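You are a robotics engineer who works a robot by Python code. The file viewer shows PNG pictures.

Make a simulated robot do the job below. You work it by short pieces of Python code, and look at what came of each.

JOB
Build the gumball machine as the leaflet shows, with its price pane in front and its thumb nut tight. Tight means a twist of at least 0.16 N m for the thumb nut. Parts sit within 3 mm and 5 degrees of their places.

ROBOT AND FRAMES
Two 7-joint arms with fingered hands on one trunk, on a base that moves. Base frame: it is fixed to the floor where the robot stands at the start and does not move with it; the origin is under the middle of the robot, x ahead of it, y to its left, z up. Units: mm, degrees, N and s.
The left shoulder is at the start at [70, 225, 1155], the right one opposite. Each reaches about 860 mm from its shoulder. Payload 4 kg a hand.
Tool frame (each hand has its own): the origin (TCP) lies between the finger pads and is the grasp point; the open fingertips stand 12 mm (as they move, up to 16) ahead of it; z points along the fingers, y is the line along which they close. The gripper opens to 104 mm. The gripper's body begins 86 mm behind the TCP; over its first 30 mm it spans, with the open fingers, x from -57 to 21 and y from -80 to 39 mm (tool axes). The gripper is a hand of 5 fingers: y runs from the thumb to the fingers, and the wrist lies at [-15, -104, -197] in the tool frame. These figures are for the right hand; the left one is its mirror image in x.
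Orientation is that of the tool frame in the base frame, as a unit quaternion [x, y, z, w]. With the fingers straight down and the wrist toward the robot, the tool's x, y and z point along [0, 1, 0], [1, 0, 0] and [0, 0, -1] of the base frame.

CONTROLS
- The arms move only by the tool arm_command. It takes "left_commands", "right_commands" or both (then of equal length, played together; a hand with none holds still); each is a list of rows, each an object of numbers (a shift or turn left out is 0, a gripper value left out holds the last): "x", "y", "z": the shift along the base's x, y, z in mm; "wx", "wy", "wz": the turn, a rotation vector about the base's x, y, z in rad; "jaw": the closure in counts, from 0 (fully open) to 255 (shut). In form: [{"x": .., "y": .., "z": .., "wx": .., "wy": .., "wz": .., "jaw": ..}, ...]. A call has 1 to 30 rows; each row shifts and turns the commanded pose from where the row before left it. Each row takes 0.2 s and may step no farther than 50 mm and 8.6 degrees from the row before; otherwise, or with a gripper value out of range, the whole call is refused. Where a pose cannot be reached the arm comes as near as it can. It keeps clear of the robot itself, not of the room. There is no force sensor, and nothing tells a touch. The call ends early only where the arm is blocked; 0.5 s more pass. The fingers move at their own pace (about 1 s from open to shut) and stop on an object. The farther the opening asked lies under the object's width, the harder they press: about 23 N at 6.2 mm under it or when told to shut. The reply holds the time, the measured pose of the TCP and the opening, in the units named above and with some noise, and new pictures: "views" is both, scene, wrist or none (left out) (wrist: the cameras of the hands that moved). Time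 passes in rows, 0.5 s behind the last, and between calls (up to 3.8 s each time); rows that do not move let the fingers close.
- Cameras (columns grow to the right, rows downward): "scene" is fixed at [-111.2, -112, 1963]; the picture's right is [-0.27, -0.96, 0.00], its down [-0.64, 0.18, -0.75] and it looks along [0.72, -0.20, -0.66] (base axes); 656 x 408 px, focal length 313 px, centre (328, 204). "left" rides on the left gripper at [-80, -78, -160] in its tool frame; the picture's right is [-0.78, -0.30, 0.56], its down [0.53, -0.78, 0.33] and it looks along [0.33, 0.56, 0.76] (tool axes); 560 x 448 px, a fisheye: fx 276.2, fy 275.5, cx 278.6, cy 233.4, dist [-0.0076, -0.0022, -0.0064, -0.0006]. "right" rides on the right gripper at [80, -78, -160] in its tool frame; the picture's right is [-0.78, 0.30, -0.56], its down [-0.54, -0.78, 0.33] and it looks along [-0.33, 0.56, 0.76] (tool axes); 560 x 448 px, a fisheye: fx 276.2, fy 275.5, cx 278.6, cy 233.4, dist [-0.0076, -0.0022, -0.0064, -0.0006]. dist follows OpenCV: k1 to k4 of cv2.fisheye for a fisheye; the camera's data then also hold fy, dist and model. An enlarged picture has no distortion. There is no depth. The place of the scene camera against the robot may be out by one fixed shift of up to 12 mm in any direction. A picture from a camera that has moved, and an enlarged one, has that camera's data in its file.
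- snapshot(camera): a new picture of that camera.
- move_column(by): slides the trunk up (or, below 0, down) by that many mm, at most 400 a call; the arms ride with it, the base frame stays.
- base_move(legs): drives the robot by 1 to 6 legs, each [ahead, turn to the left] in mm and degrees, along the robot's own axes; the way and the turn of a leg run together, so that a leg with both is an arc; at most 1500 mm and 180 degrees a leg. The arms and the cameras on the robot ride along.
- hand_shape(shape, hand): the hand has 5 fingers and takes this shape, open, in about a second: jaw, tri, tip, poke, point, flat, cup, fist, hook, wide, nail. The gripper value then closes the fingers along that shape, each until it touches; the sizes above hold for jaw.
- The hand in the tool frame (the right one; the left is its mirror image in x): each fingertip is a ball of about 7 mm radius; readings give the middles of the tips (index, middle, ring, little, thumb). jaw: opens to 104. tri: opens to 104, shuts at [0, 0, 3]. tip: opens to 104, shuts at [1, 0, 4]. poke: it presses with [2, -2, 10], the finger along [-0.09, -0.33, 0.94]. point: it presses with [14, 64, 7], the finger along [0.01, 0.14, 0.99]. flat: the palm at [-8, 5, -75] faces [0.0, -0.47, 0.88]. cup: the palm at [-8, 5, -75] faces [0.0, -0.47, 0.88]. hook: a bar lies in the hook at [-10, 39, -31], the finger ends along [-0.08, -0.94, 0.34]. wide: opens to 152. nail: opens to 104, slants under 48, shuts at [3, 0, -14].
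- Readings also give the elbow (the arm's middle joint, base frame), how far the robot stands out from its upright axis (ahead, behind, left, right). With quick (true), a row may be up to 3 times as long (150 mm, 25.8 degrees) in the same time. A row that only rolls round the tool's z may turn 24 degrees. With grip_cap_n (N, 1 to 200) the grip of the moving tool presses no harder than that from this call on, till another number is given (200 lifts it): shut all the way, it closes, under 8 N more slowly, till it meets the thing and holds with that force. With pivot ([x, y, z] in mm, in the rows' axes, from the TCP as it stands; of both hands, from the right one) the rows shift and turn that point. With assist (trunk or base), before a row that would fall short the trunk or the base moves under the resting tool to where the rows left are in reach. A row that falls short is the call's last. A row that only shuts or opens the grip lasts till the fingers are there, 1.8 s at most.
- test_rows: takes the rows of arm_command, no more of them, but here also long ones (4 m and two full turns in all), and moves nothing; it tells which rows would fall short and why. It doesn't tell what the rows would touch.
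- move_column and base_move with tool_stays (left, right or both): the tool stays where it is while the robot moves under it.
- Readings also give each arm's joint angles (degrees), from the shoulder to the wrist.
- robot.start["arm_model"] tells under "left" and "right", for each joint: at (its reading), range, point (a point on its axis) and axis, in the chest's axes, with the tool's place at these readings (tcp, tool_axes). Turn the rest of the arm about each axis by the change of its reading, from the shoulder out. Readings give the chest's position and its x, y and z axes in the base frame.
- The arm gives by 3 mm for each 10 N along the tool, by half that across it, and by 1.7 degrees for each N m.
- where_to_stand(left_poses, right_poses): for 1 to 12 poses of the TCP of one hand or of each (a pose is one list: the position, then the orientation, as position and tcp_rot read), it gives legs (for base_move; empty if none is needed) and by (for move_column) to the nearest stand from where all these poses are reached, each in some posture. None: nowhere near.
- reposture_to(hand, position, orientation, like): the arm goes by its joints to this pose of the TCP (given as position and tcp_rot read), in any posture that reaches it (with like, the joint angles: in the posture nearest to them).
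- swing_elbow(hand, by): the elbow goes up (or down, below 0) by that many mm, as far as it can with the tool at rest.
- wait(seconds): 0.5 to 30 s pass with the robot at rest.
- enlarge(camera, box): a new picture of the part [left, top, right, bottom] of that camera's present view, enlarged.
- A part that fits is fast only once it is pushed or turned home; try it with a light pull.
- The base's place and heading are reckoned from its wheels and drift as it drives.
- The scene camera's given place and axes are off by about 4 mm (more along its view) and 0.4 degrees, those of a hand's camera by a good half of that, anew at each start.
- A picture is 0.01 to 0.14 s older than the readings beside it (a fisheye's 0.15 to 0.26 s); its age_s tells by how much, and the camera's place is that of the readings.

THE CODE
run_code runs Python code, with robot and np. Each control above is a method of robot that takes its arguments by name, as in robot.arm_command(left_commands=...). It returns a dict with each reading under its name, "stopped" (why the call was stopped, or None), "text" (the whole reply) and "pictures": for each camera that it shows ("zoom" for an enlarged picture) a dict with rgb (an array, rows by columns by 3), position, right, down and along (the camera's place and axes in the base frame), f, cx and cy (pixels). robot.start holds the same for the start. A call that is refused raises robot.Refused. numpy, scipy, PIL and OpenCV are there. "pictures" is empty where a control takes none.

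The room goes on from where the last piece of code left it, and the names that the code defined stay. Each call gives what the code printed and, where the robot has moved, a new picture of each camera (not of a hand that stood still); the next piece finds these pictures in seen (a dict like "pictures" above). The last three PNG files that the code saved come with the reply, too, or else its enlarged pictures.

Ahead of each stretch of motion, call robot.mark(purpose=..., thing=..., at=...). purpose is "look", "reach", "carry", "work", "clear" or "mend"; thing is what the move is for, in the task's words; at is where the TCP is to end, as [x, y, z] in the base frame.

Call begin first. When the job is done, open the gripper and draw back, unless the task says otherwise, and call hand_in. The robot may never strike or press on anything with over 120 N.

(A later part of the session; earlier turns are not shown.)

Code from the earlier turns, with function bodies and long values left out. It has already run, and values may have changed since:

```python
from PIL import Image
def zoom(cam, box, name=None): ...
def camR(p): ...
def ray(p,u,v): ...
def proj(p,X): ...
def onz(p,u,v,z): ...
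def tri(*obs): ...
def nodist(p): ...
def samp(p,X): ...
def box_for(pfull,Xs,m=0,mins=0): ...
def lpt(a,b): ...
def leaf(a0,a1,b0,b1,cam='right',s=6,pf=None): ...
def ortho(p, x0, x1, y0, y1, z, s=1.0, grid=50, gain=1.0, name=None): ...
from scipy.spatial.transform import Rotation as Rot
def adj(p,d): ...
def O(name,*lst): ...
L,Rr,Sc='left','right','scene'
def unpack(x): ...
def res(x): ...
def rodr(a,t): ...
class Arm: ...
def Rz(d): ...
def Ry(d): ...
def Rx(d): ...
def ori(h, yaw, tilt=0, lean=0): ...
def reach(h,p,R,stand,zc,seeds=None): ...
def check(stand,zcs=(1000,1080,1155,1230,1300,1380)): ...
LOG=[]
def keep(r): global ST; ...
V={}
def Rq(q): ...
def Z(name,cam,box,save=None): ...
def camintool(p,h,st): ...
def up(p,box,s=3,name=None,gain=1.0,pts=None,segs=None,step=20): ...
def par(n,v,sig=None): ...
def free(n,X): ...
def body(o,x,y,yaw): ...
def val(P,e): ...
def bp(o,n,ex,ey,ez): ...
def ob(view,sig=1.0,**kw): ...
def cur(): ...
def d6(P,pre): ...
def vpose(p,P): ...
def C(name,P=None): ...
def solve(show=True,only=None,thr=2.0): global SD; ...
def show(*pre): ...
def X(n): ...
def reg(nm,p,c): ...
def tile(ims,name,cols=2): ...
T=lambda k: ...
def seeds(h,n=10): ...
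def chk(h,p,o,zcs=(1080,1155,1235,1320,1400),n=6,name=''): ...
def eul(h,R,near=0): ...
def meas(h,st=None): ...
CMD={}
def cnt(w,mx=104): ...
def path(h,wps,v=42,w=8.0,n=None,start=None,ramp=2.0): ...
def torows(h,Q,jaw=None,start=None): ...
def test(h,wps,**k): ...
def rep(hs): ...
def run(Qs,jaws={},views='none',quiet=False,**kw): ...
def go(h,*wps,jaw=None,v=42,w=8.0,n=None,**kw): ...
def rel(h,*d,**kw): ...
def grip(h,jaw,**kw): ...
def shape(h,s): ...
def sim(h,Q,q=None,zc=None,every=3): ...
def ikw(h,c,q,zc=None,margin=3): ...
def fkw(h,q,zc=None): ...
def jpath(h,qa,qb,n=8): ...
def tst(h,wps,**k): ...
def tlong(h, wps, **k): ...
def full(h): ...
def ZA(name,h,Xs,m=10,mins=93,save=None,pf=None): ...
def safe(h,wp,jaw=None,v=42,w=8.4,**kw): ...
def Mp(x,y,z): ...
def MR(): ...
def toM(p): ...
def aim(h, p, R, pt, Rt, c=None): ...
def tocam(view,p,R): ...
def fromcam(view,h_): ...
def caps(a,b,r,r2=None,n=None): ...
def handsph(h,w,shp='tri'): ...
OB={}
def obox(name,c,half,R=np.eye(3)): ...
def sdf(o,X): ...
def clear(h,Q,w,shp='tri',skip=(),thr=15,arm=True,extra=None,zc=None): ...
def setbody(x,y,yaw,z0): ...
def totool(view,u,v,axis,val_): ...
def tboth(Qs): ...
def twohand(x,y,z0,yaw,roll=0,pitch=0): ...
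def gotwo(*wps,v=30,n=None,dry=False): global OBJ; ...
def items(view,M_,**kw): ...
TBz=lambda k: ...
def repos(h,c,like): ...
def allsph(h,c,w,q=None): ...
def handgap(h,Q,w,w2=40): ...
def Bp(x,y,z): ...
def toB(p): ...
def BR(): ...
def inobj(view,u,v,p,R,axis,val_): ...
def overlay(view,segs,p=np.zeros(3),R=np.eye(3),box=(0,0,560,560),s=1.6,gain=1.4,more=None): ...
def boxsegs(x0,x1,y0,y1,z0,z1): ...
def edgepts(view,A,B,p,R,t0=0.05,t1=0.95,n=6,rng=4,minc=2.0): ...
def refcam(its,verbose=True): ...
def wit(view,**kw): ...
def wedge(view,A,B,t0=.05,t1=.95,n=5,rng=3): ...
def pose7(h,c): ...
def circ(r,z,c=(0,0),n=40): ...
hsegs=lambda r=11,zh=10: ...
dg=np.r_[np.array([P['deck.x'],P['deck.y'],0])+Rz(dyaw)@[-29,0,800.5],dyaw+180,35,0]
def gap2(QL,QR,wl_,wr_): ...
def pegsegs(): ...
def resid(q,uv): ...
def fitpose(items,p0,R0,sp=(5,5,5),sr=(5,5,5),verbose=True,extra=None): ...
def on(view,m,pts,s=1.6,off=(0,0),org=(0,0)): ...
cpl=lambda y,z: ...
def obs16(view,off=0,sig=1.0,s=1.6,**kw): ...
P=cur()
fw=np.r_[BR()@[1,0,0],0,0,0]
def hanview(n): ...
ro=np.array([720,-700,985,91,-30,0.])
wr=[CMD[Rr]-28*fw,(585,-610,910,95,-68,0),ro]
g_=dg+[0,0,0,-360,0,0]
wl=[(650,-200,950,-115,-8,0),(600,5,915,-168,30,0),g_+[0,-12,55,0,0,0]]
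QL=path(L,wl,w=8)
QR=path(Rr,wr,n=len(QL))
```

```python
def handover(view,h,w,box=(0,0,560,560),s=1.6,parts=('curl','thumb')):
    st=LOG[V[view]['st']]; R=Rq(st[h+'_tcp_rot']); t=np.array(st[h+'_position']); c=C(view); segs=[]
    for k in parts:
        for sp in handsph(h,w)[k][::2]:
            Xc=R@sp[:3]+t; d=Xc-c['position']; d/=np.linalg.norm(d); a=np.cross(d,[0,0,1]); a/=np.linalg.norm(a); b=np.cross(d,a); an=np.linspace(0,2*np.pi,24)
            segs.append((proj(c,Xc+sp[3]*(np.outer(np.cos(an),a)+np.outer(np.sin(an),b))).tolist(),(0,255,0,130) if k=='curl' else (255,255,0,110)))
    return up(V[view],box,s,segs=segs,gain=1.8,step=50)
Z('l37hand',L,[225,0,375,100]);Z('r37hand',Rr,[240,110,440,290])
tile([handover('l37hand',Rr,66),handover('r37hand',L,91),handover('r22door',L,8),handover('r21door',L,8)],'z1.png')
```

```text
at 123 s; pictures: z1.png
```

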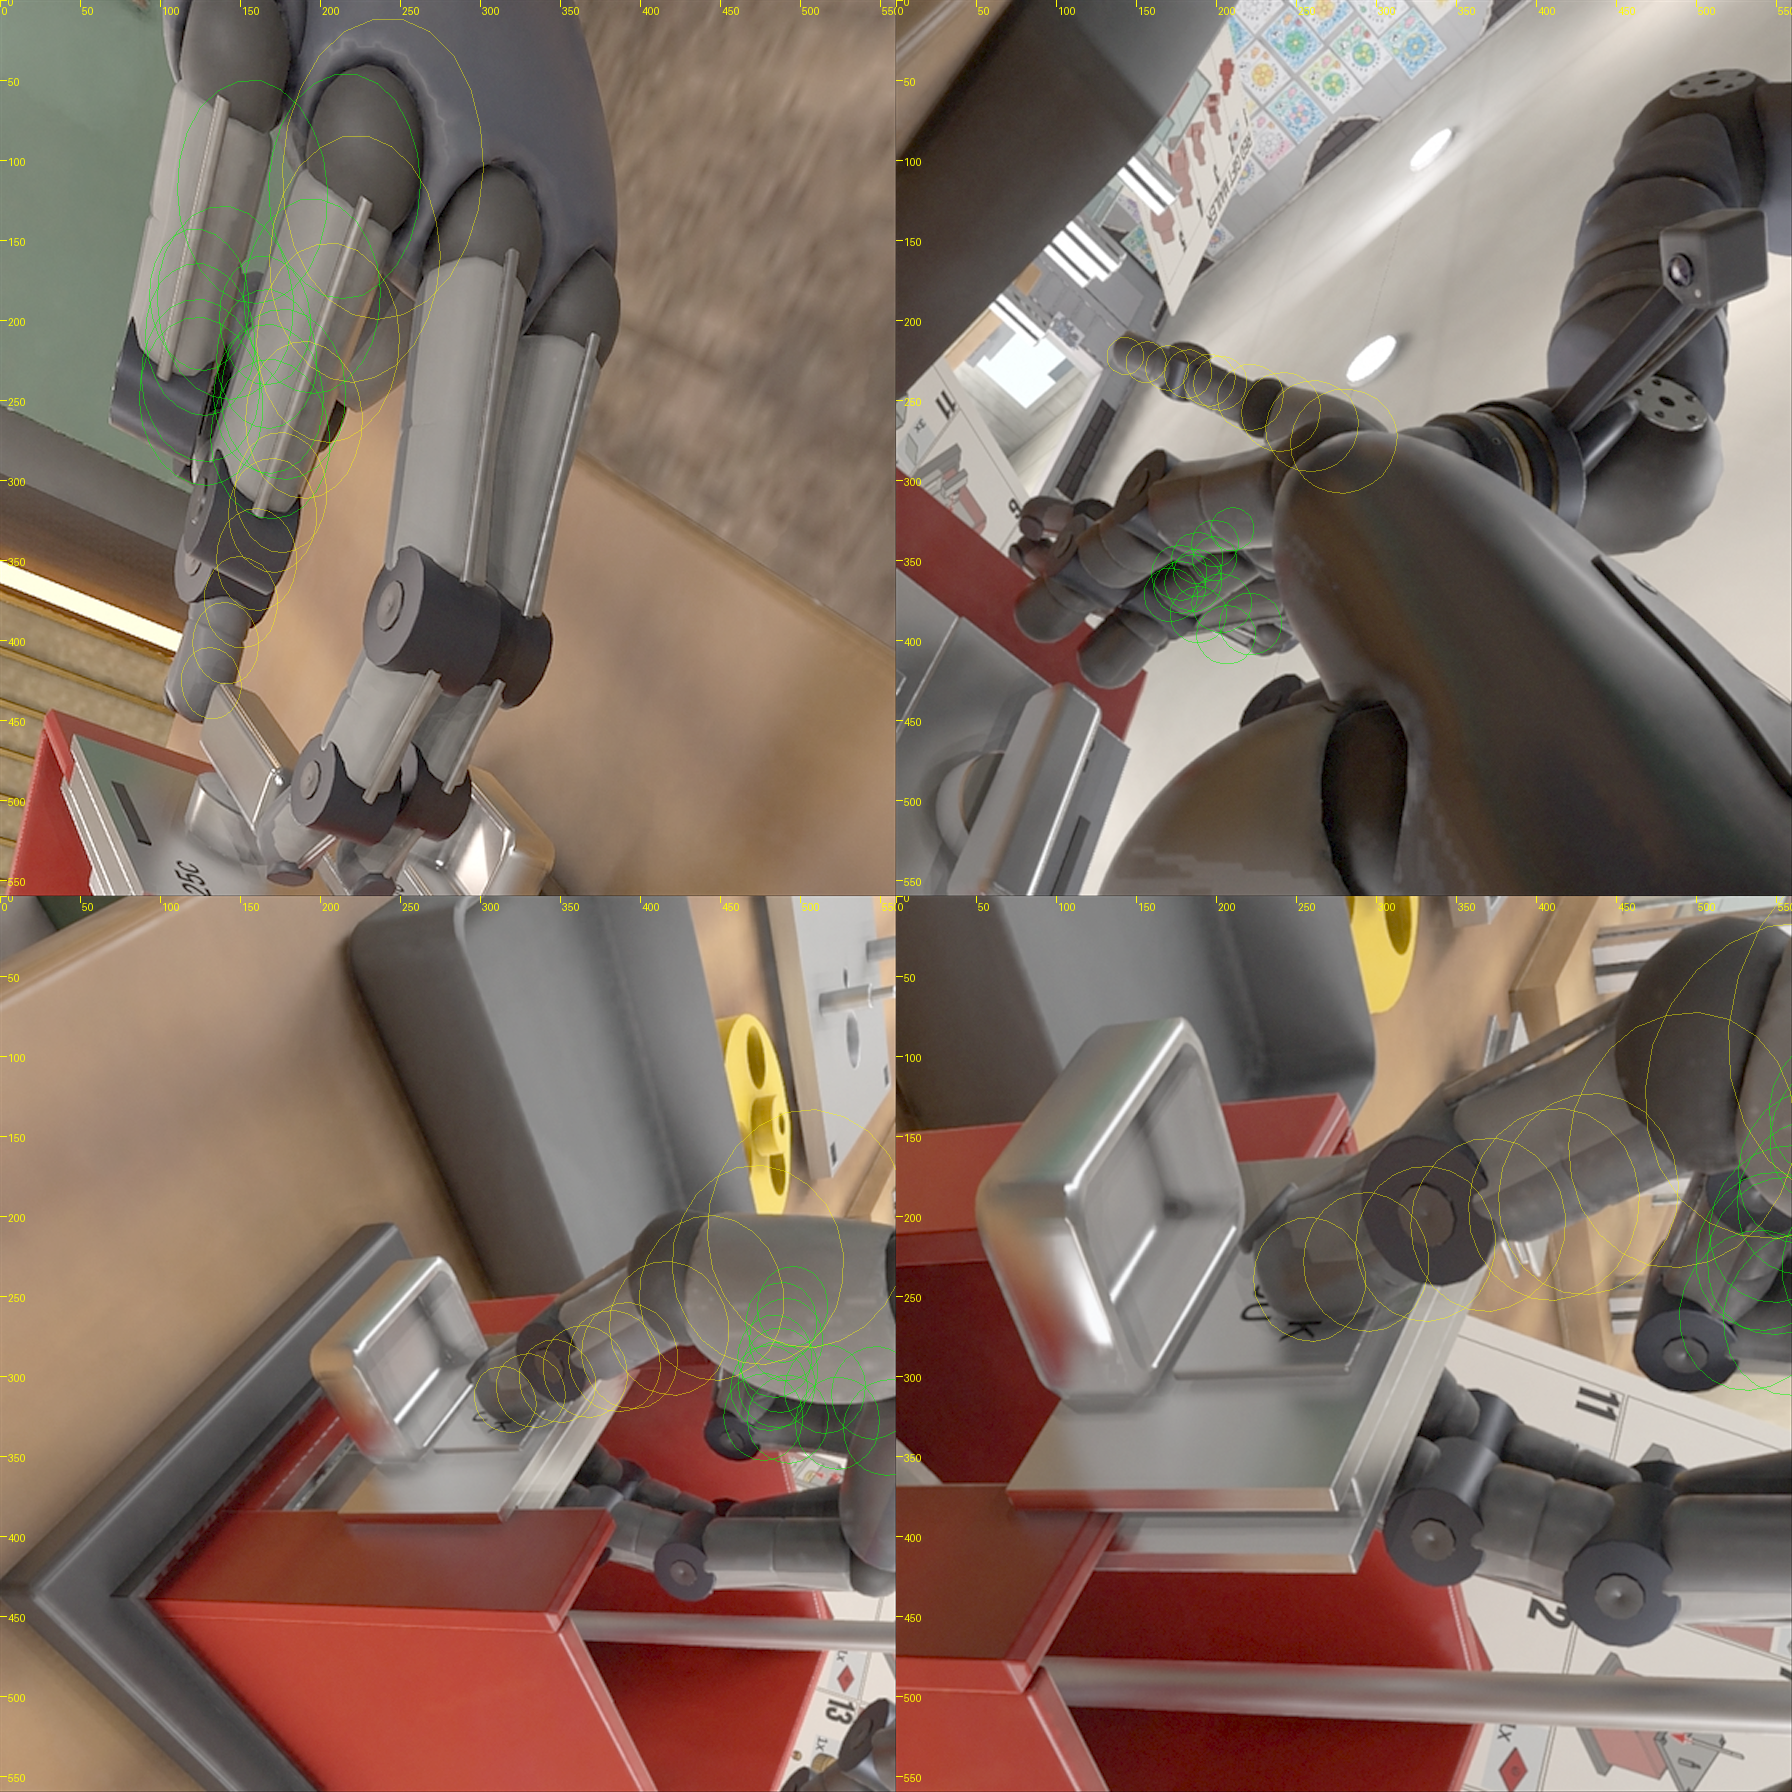

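```python
def otool(view,h,u,v,axis,val_):
    st=LOG[V[view]['st']]; R=Rq(st[h+'_tcp_rot']); t=np.array(st[h+'_position']); o,d=ray(C(view),u,v); o=R.T@(o-t); d=R.T@d; return (o+d*(val_-o[axis])/d[axis]).round(1)
for n,uv,x in [('ringPIP',(202,503),-35),('ringDIP',(187,570),-33),('litPIP',(116,385),-49),('midPIP',(390,603),-17),('ringMCP',(365,130),-30),('midMCP',(483,215),-10)]: print(n,otool('l37hand',Rr,uv[0]/1.6,uv[1]/1.6,0,x))
print(otool('r21door',L,(1687-896)/1.6,(1355-896)/1.6,0,20),otool('r22door',L,733/1.6,(1438-896)/1.6,0,20),otool('r22door',L,690/1.6,(1572-896)/1.6,0,-18))
```

```text
ringPIP [-35.   11.9 -32.7]
ringDIP [-33.    8.8 -22.4]
litPIP [-49.   -3.5 -40.7]
midPIP [-17.   53.3 -35.9]
ringMCP [-30.   19.7 -82.2]
midMCP [-10.   24.6 -82.1]
[ 20.   17.6 -37.5] [ 20.   16.9 -39.7] [-18.   25.3 -37.6]
at 123 s; pictures: none, as the robot has not moved
```

```python
_hs=handsph
def handsph(h,w,shp='tri'):
    S=_hs(h,w,shp); sg=1 if h==Rr else -1; g=w/2+7
    if 'curl' in S:
        v=np.array(caps((-25,-7,-58),(-28,17,-38),8,9.5)+caps((-28,17,-38),(-30,22,-80),9.5,10)+caps((-37,-8,-63),(-42,10,-46),7.5,9)+caps((-42,10,-46),(-47,18,-85),9,10)); 
        if shp=='tip': v=np.vstack([v,caps((-9,-7,-55),(-10,19,-36),8,9.5)+caps((-10,19,-36),(-10,24,-80),9.5,10)])
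        v[:,0]*=sg; S['curl']=v
    mcp=(3*sg,-(22+0.47*g),-50); S['thumb']=np.array(caps((0,-g,3),(0,-g*0.88-7,-19),7,9)+caps((0,-g*0.88-7,-19),mcp,9,13)+caps(mcp,(3*sg,-25,-90),14,19))
    return S
robot.mark(purpose='reach',thing='deck',at=dg[:3].round().tolist())
dg=np.r_[np.array([P['deck.x'],P['deck.y'],0])+Rz(P['deck.yaw'])@[-29.2,-1.7,P['deck.z']-3.3],P['deck.yaw']-180,30,0]; print(dg)
wl=[(650,-200,950,-115,-8,0),(600,0,915,-168,26,0),dg+[0,-10,50,0,0,0]]
QL=path(L,wl,w=8);QR=path(Rr,wr,n=len(QL));clear(L,QL,100,thr=20);clear(L,[dg],100,thr=20)
if tboth({L:QL,Rr:QR}): run({L:QL,Rr:QR},{L:cnt(99,102)})
print(ST['left_fingertips'])
```

```text
[ 591.38   37.8   798.54 -176.7    30.      0.  ]
clear: all > 20
clear: thumb/deck -14@0, fing/table 3@0, fing/deck 4@0, curl/deck 5@0, thumb/pinR 5@0, thumb/table 8@0, curl/pinR 9@0
every row is in reach
left at [ 590.7   26.8  849.1 -176.7   30.2    0.3] err [-0.7 -1.   0.6  0.   0.2  0.3] w 97.8 q [  80.   46. -118.   93.   94. -101. -120.] elb [ 519.  102. 1184.] zc 1236.1
right at [ 719.5 -700.   983.9   91.2  -30.     0.1] err [-0.5  0.  -1.1  0.2 -0.   0.1] w 66.3 q [-49.  92.  35. 110. -56.  42.  82.] elb [ 354. -915. 1236.] zc 1236.1
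[[-9.4, 58.0, 3.1], [8.2, 58.1, 4.4], [25.0, -7.6, -54.6], [35.9, -9.8, -61.6], [0.1, -58.0, 1.3]]
at 127 s; pictures: scene, right, left
```

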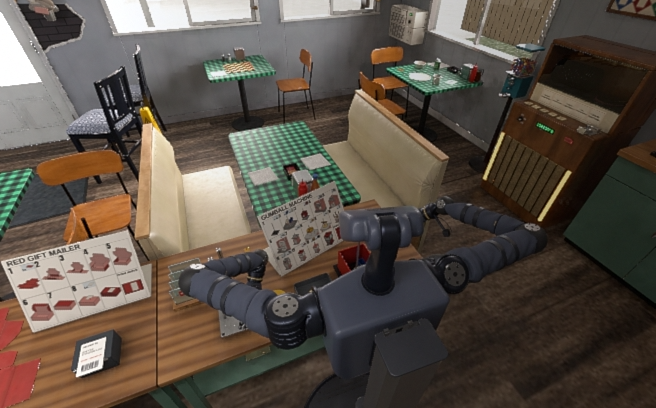

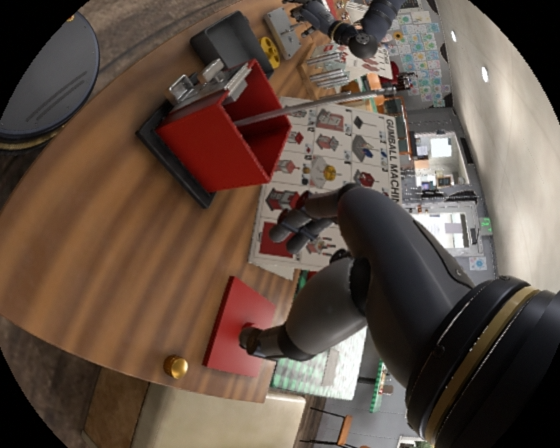

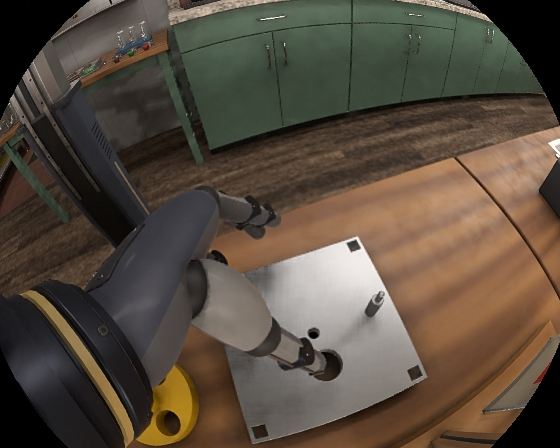

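```python
ZA('l38deck',L,[X(n) for n in('dFL','dFR','dNL','dNR')],m=8); ZA('r38body',Rr,[Bp(sx*63,sy*63,z) for sx in(-1,1) for sy in(-1,1) for z in (860,907)],m=8); ZA('r38rod',Rr,[X('rod')]);ZA('l38hole',L,[X('dhole'),X('dbig')],m=25)
tile([up(V[k],[0,0,560,560],1.6,gain=1.4,step=50) for k in('l38deck','r38body','l38hole','r38rod')],'z1.png')
```

```text
at 127 s; pictures: z1.png
```

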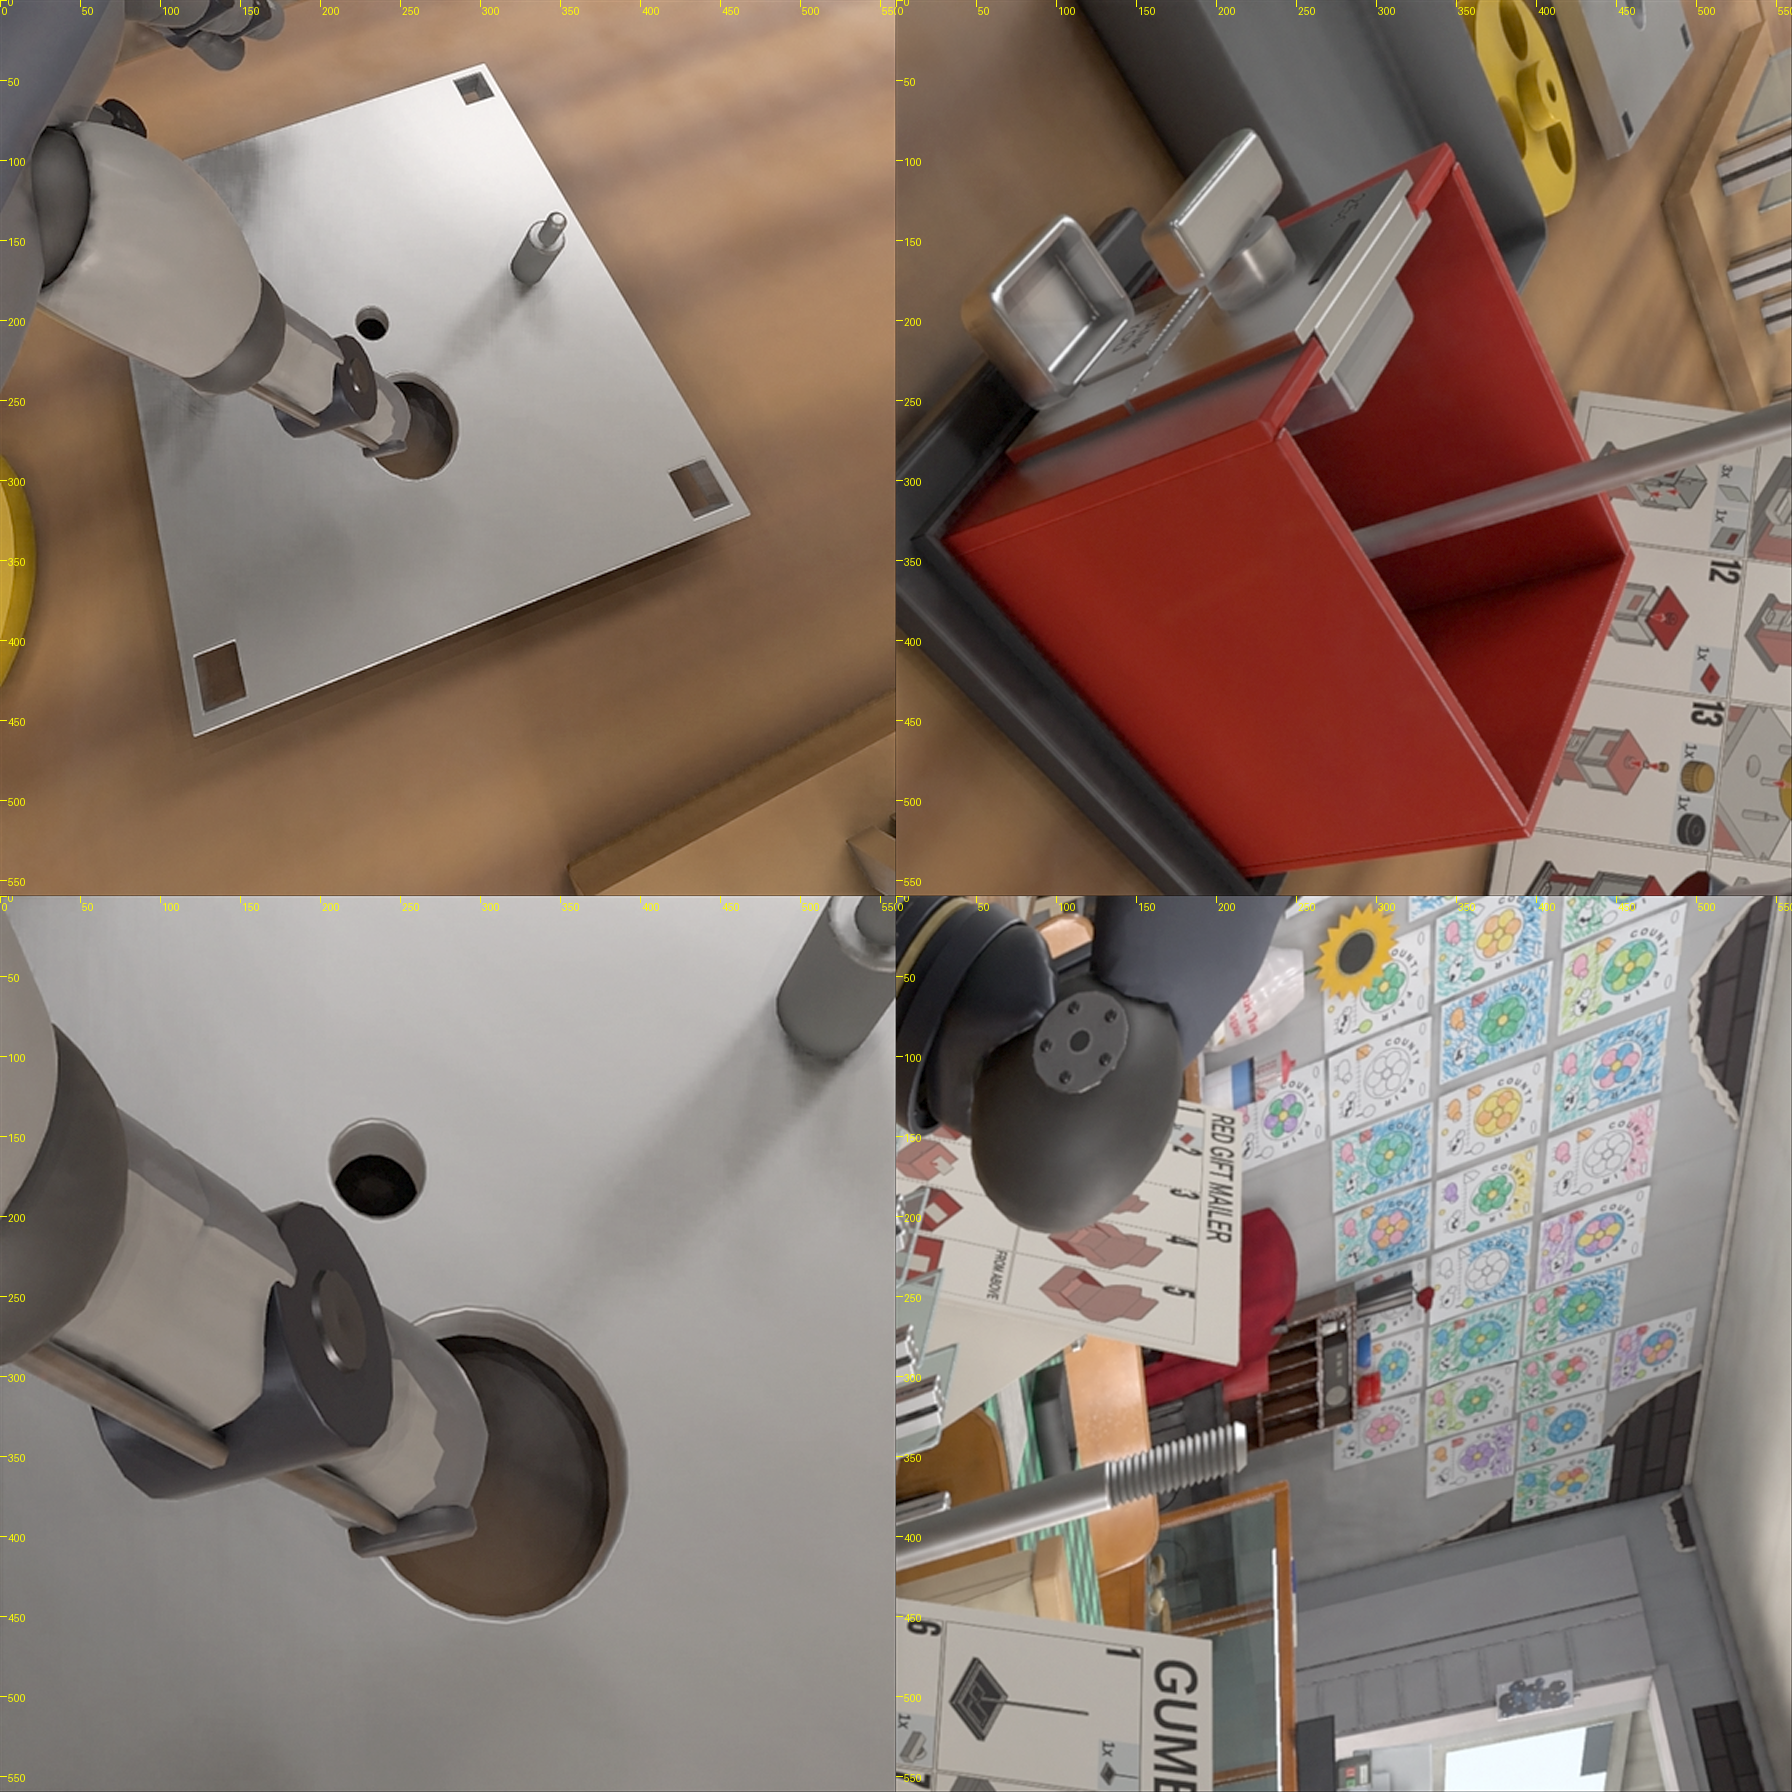

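```python
par('deck.q',66);par('deck.s',5.5);par('deck.t',12)
for n,sx,sy in [('FL',1,1),('FR',1,-1),('NL',-1,1),('NR',-1,-1)]:
    for m,ax,ay in [('a',1,1),('b',1,-1),('c',-1,-1),('d',-1,1)]:
        bp('deck',f'q{n}{m}',lambda P,sx=sx,ax=ax:sx*P['deck.q']+ax*P['deck.s'],lambda P,sy=sy,ay=ay:sy*P['deck.q']+ay*P['deck.s'],'deck.z')
    bp('deck',f'd{n}b',lambda P,sx=sx:sx*P['deck.h'],lambda P,sy=sy:sy*P['deck.h'],lambda P:P['deck.z']-P['deck.t'])
obs16('l38deck',dNL=(485,64),dFL=(750,514),dFR=(194,736),dhole=(372,323),dpinL=(556,219),qFLc=(669,468),qFLd=(706,459),qFLa=(733,506),qFLb=(695,518),qFRc=(194,656),qFRd=(236,640),qFRa=(246,697),qFRb=(203,713),qNLc=(454,80),qNLd=(479,71),qNLa=(494,95),qNLb=(468,105))
ob('l38hole',dhole=(377/1.6,(1169-896)/1.6))
ob('l2deck',dFLb=(458,464)); ob('l2door',dFL=(84,335),dFLb=(108,318)); ob('r0deck',1.5,dNRb=(412,471),dNLb=(149,328))
solve(thr=2.8);P=cur();show('deck','tz')
for uv in [(330,1167),(426,1170),(377,1118),(378,1220),(628,1470),(505,1622),(470,1306)]: 
    x=onz(C('l38hole'),uv[0]/1.6,(uv[1]-896)/1.6,P['deck.z']); print((Rz(-P['deck.yaw'])@(x-[P['deck.x'],P['deck.y'],0]))[:2])
for n,uv in [('BOL',(1446,143)),('BOR',(1258,421)),('rNR',(926,537))]: print(n,proj(C('r38body'),X(n))-[(uv[0]-896)/1.6,uv[1]/1.6])
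print(proj(C('r38rod'),X('rod'))-[217,342.5],V['r38rod']['f'],V['r38body']['f'])
```

```text
rms 0.76 n 414
  big ('doFN', 'l1door') [ 1.7 -3. ]
  big ('BIR', 'l27coin') [ 3.7 -0.5]
deck.x=620.68±0.35 deck.y=41.26±0.34 deck.yaw=3.29±0.08 deck.h=74.62±0.10 deck.z=801.85±0.49 deck.big=29.16±0.27 deck.pin=51.97±0.21 deck.pz=842.99±0.51 deck.q=66.11±0.16 deck.s=5.48±0.08 deck.t=13.63±0.37
tz=780.52±0.46
[-1.74 -4.69]
[1.79 4.87]
[-4.91  1.94]
[ 4.9  -1.81]
[34.24 12.76]
[42.43 -3.74]
[15.68  4.02]
BOL [0.85 2.7 ]
BOR [1.39 1.69]
rNR [-2.34 -1.54]
[3.17 0.06] 888.3 775.2
at 127 s; pictures: none, as the robot has not moved
```

```python
dg=np.r_[np.array([P['deck.x'],P['deck.y'],0])+Rz(P['deck.yaw'])@[-29.4,-1.0,798.4],P['deck.yaw']-180,30,0]
go(L,dg+[0,-1,14,0,0,0],dg,v=14)
Z('l39deck',L,[215,195,445,448])
grip(L,255,grip_cap_n=200)
Z('l40deck',L,[215,195,445,448])
tile([Image.fromarray(V[k]['rgb']) for k in('l39deck','l40deck')],'z1.png')
```

```text
left at [ 591.5   38.4  799.4 -176.5   30.2    0.1] err [ 0.1 -0.2  1.   0.2  0.2  0.1] w 97.8 q [  75.   44. -118.   86.   91.  -96. -124.] elb [ 525.   91. 1160.] zc 1236.0
left at [ 591.2   38.4  799.2 -176.6   30.1    0.2] err [-0.2 -0.2  0.8  0.1  0.1  0.2] w 88.4 q [  75.   44. -118.   86.   91.  -96. -124.] elb [ 525.   91. 1160.] zc 1236.0
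tips [[-8.6, 52.4, 5.3], [9.0, 52.7, 2.9], [25.0, -7.9, -55.8], [35.9, -9.8, -61.6], [0.2, -50.5, 3.5]]
at 130 s; pictures: scene, left, z1.png
```

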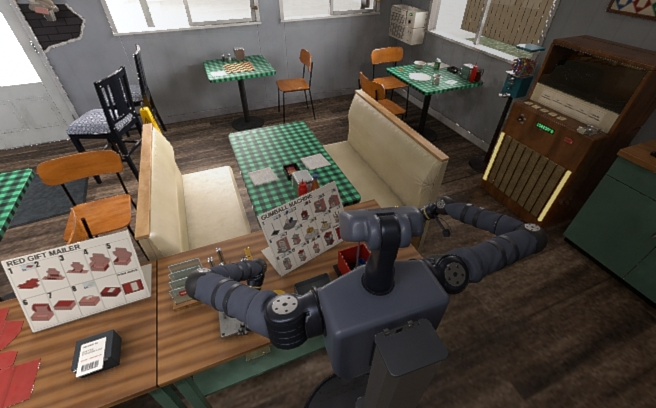

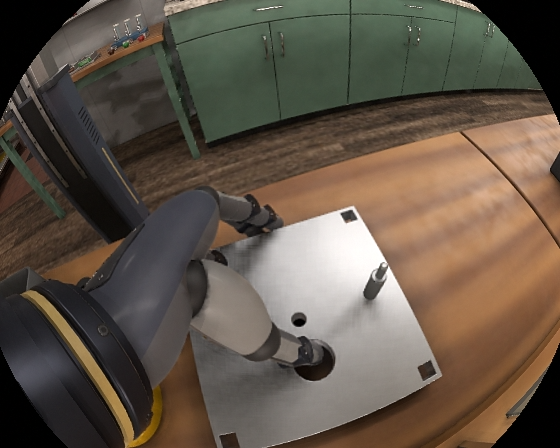

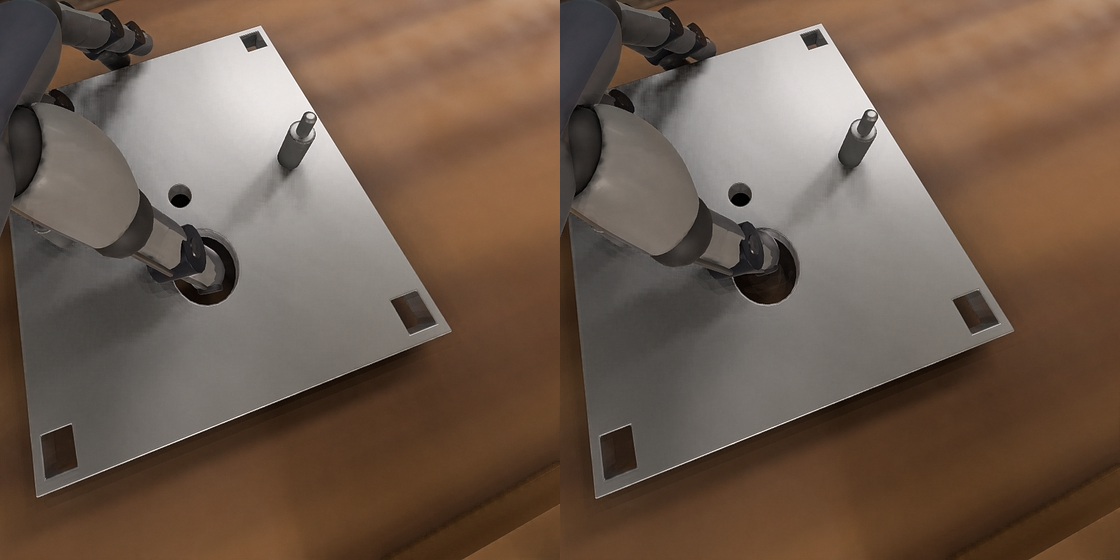

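```python
robot.mark(purpose='carry',thing='deck',at=Bp(29,0,917).round().tolist())
rel(L,0,0,22,v=8)
print(ST['left_fingertips'])
Z('l41deck',L,[215,195,445,448]); ZA('r41deck',Rr,[[620,41,820]],save='z2.png')
tile([Image.fromarray(V[k]['rgb']) for k in('l40deck','l41deck')],'z1.png')
```

```text
left at [ 591.5   37.9  821.2 -176.7   30.1    0.2] err [ 0.1 -0.7  0.8  0.   0.1  0.2] w 85.7 q [  78.   46. -119.   89.   92.  -98. -123.] elb [ 520.   98. 1171.] zc 1233.7
[[-9.1, 49.8, 4.0], [8.6, 50.2, 3.7], [24.6, -4.5, -65.0], [36.7, -5.9, -70.9], [0.1, -47.3, 2.5]]
at 131 s; pictures: scene, left, z2.png, z1.png
```

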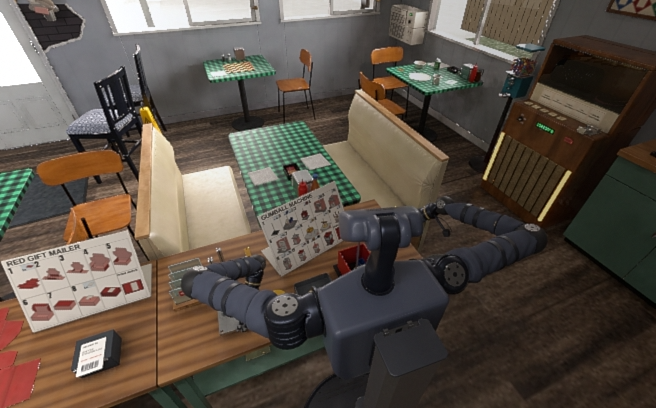

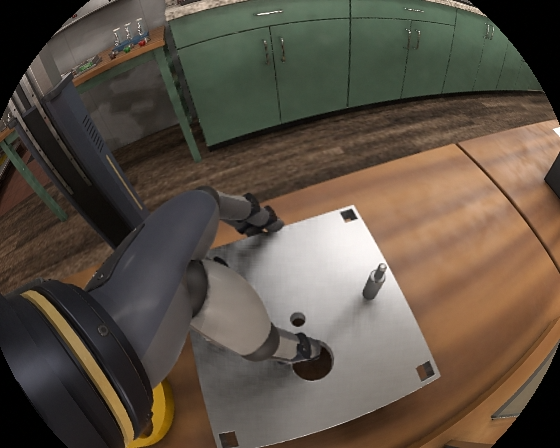

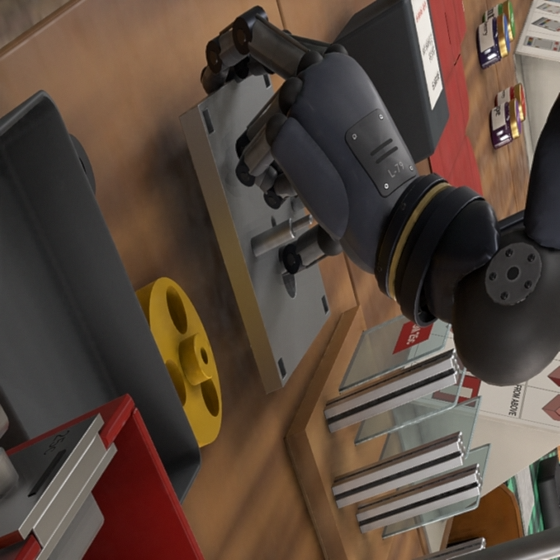

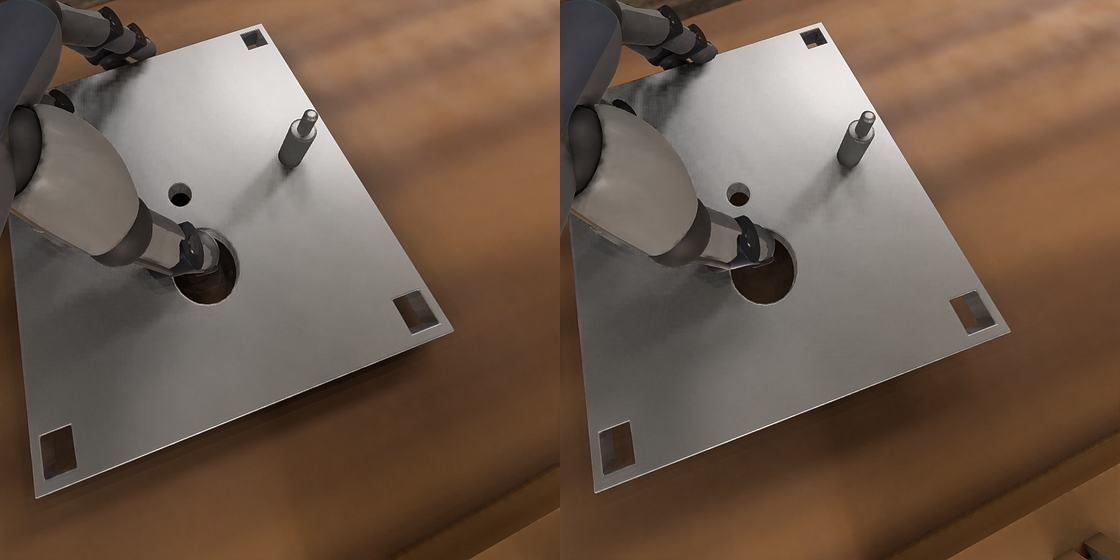

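```python
for k in('deck','pinL','pinR'): OB.pop(k,None)
def heldsph(h,c,pts,r=3):
    R=ori(h,*c[3:]); return [np.r_[R.T@(np.array(x)-c[:3]),r] for x in pts]
dk=[np.array([P['deck.x'],P['deck.y'],0])+Rz(P['deck.yaw'])@[x,y,z] for x in np.linspace(-74,74,9) for y in np.linspace(-74,74,9) for z in (783,800)]
ex=heldsph(L,dg,dk)
dt=np.r_[Mp(29.4,1.0,1074.7+18+12),6.1,30,0]
wp=[CMD[L]+[0,-5,135,3,0,0],(630,-110,1040,-110,30,0),(675,-300,1112,-35,30,0),dt+[0,20,12,0,0,0],dt]
Q=path(L,wp,v=35,w=7.5);print(len(Q)); clear(L,Q,86,thr=25,extra=ex); handgap(L,Q[-3:],86,66)
print(tlong(L,wp+[np.r_[Mp(29.4,1,917),6.1,30,0]],v=35,w=7.5))
clear(L,[np.r_[Mp(29.4,1,z),6.1,30,0] for z in np.arange(1100,916,-10)],86,thr=25)
```

```text
31
clear: held/rod 12@30
gap to other hand [174.   2.]
37 rows: every row is in reach
clear: thumb/rod 9@8, fing/bodyB 11@18, curl/bodyL 24@18
at 131 s; pictures: scene
```

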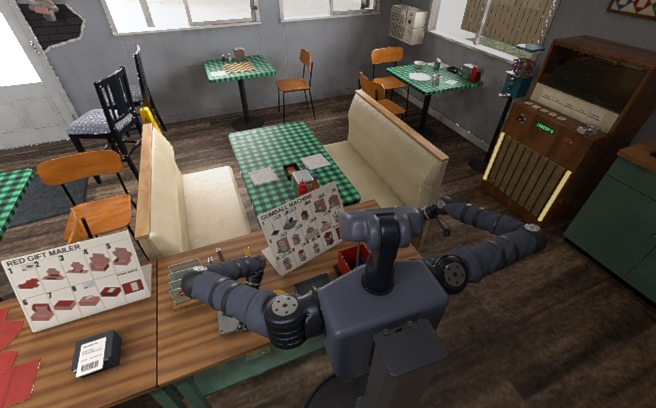

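```python
Q=path(L,wp,v=36,w=7.9,n=30)
run({L:Q}); print(ST['left_fingertips'])
```

```text
left at [ 714.  -478.8 1105.1    6.    30.3    0.1] err [-0.1 -0.3  0.4 -0.1  0.3  0.1] w 85.4 q [ 123.    7. -115.  112.   61.  -50.  138.] elb [ 568. -103. 1410.] zc 1236.0
[[-8.0, 50.6, 3.9], [10.2, 51.7, 4.2], [25.2, -4.5, -66.8], [37.0, -4.8, -70.7], [0.1, -47.3, 2.5]]
at 138 s; pictures: scene, left
```

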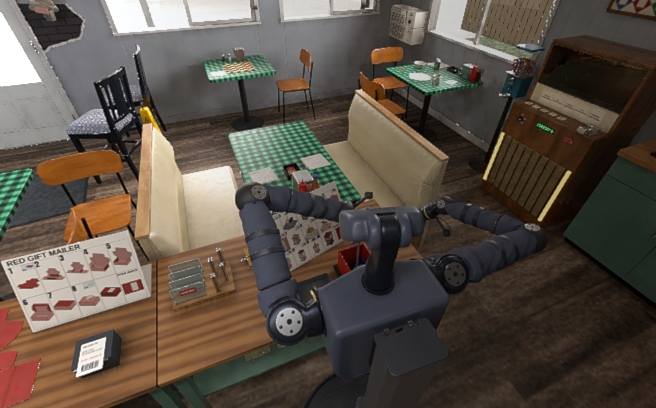

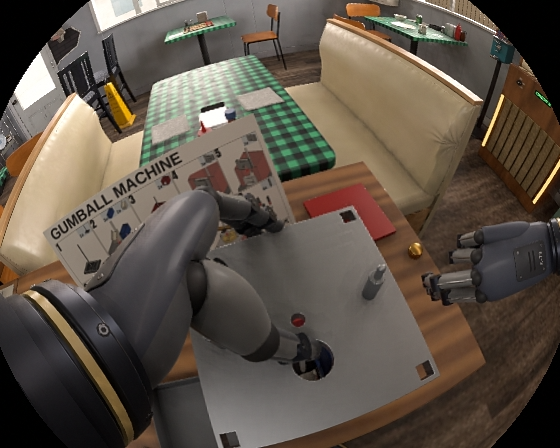

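```python
Z('l42deck',L,[215,195,445,448]);Z('l42hole',L,[255,275,348,368]); ZA('r42deck',Rr,[Mp(sx*75,sy*75,1098) for sx in(-1,1) for sy in(-1,1)]+[X('rod')],m=10);ZA('r42rod',Rr,[X('rod')])
tile([up(V[k],[0,0,560,560],1.6,gain=1.4,step=50) for k in('l42deck','r42deck','l42hole','r42rod')],'z1.png')
```

```text
at 138 s; pictures: z1.png
```

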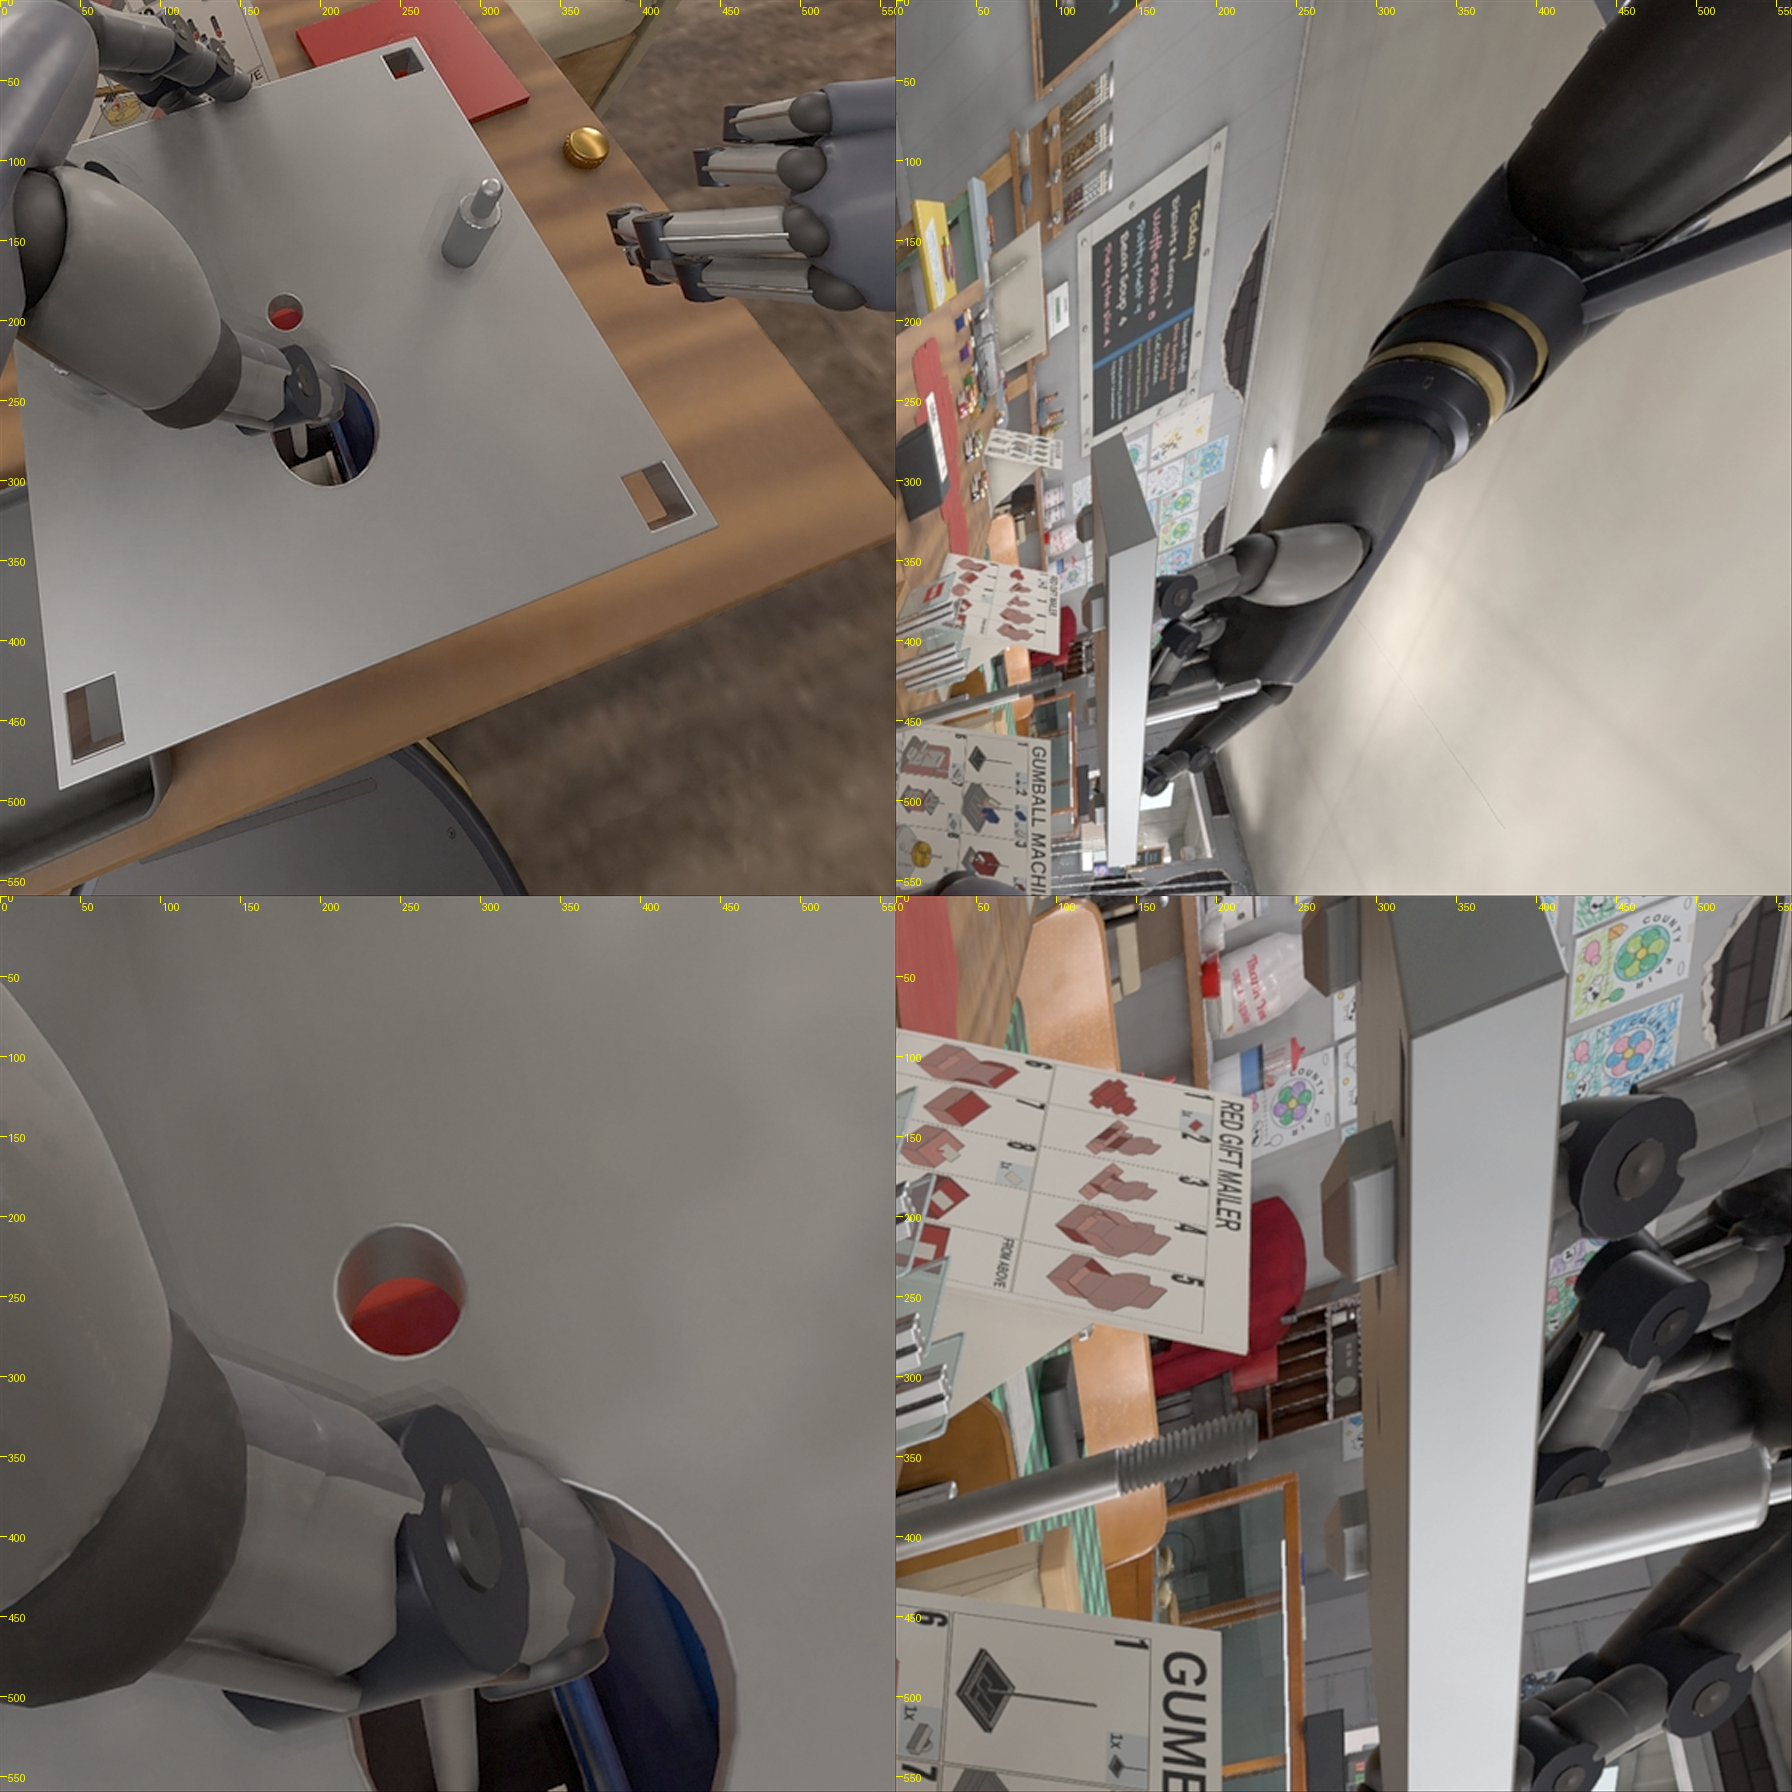

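```python
dh,dt_,dq,ds=P['deck.h'],P['deck.t'],P['deck.q'],P['deck.s']
DK=dict(FL=(dh,dh,0),FR=(dh,-dh,0),NL=(-dh,dh,0),NR=(-dh,-dh,0),FLb=(dh,dh,-dt_),FRb=(dh,-dh,-dt_),NLb=(-dh,dh,-dt_),hole=(0,0,0),pinL=(0,P['deck.pin'],P['deck.pz']-P['deck.z']),pinR=(0,-P['deck.pin'],P['deck.pz']-P['deck.z']))
def its16(view,M_,off=(0,0),s=1.6,**kw): return [(view,M_[k],((u-off[0])/s,(v-off[1])/s)) for k,(u,v) in kw.items()]
ob('r38rod',1.5,rod=(217,342.5)); ob('r42rod',1.5,rod=((1256-896)/1.6,(1433-896)/1.6)); ob('r38body',1.5,rNR=((926-896)/1.6,537/1.6))
ob('l42deck',lidNR=(529/1.6,98/1.6))
solve(thr=3);P=cur();show('M.')
itl=its16('l42deck',DK,NL=(415,37),FL=(718,525),FR=(60,789),hole=(285,312),pinL=(491,186))+its16('l42hole',DK,(0,896),hole=(400,1292))
itr=its16('r42deck',DK,(896,0),FL=(1157,537),FLb=(1113,557),FR=(1122,433),FRb=(1091,449),NL=(1136,866),NLb=(1108,866))+its16('r42rod',DK,(896,896),FL=(1567,973),FLb=(1412,1039))
RDK=MR()@Rz(180)
for ii in (itl,itl+itr):
    p,R=fitpose(ii,Mp(0,0,1108),RDK); print(toM(p),toM(p+R@[0,0,-dt_]),np.degrees(Rot.from_matrix(MR().T@R@RDK.T@MR()).as_rotvec()))
```

```text
rms 0.76 n 418
  big ('doFN', 'l1door') [ 1.7 -3. ]
  big ('BIR', 'l27coin') [ 3.7 -0.6]
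M.x=684.92±0.24 M.y=-482.63±0.22 M.yaw=6.15±0.07 M.rz=801.10±0.33 M.top=1074.12±0.44 M.cf=-8.27±0.22 M.cn=-51.58±0.19 M.cw=18.58±0.06 M.bf=42.56±0.24 M.bn=-32.64±0.20 M.bl=-21.89±0.16 M.br=-55.52±0.16 M.rim=67.31±0.11 M.rimz=801.46±0.33 M.fz=796.25±0.32
pose [ 686.74 -482.59 1106.3 ] rpy [   0.95    0.52 -173.94] sd [0.12 0.11 0.37 0.32 0.34 0.11] 
 res [-0.3  0.2  0.2  0.1  0.1  0.1 -0.   0.2 -0.1  0.6 -0.  -0.4]
[   1.81   -0.15 1106.3 ] [   1.93   -0.38 1092.67] [-0.95 -0.52 -0.09]
pose [ 686.59 -482.55 1106.39] rpy [   0.86    0.48 -174.31] sd [0.1  0.11 0.26 0.15 0.18 0.08] 
 res [ 0.9  0.9  0.2  2.7 -2.  -0.4 -0.   0.5  0.5  1.6 -0.   0.6  1.3 -0.2 -2.1  0.   0.4 -0.  -0.1  0.4  0.4 -0.8  0.   1.3  2.3  1.2 -0.4  0.9]
[   1.67   -0.1  1106.39] [   1.78   -0.3  1092.76] [-0.86 -0.47 -0.47]
at 138 s; pictures: none, as the robot has not moved
```

```python
held=tocam('l42deck',p,R)
c=aim(L,p,R,Mp(0,0,1074.1+dt_+2),RDK); print(c-CMD[L])
go(L,c+[0,0,8,0,0,0],c,v=6,w=1)
```

```text
[ -1.72   0.17 -16.87   0.47  -0.86  -0.47]
left at [ 712.9 -478.4 1088.2    6.7   29.3   -0.7] err [ 0.5 -0.   0.4  0.1  0.1 -0.2] w 85.4 q [ 119.    7. -113.  112.   60.  -54.  137.] elb [ 583.  -98. 1385.] zc 1231.9
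at 139 s; pictures: scene, left
```

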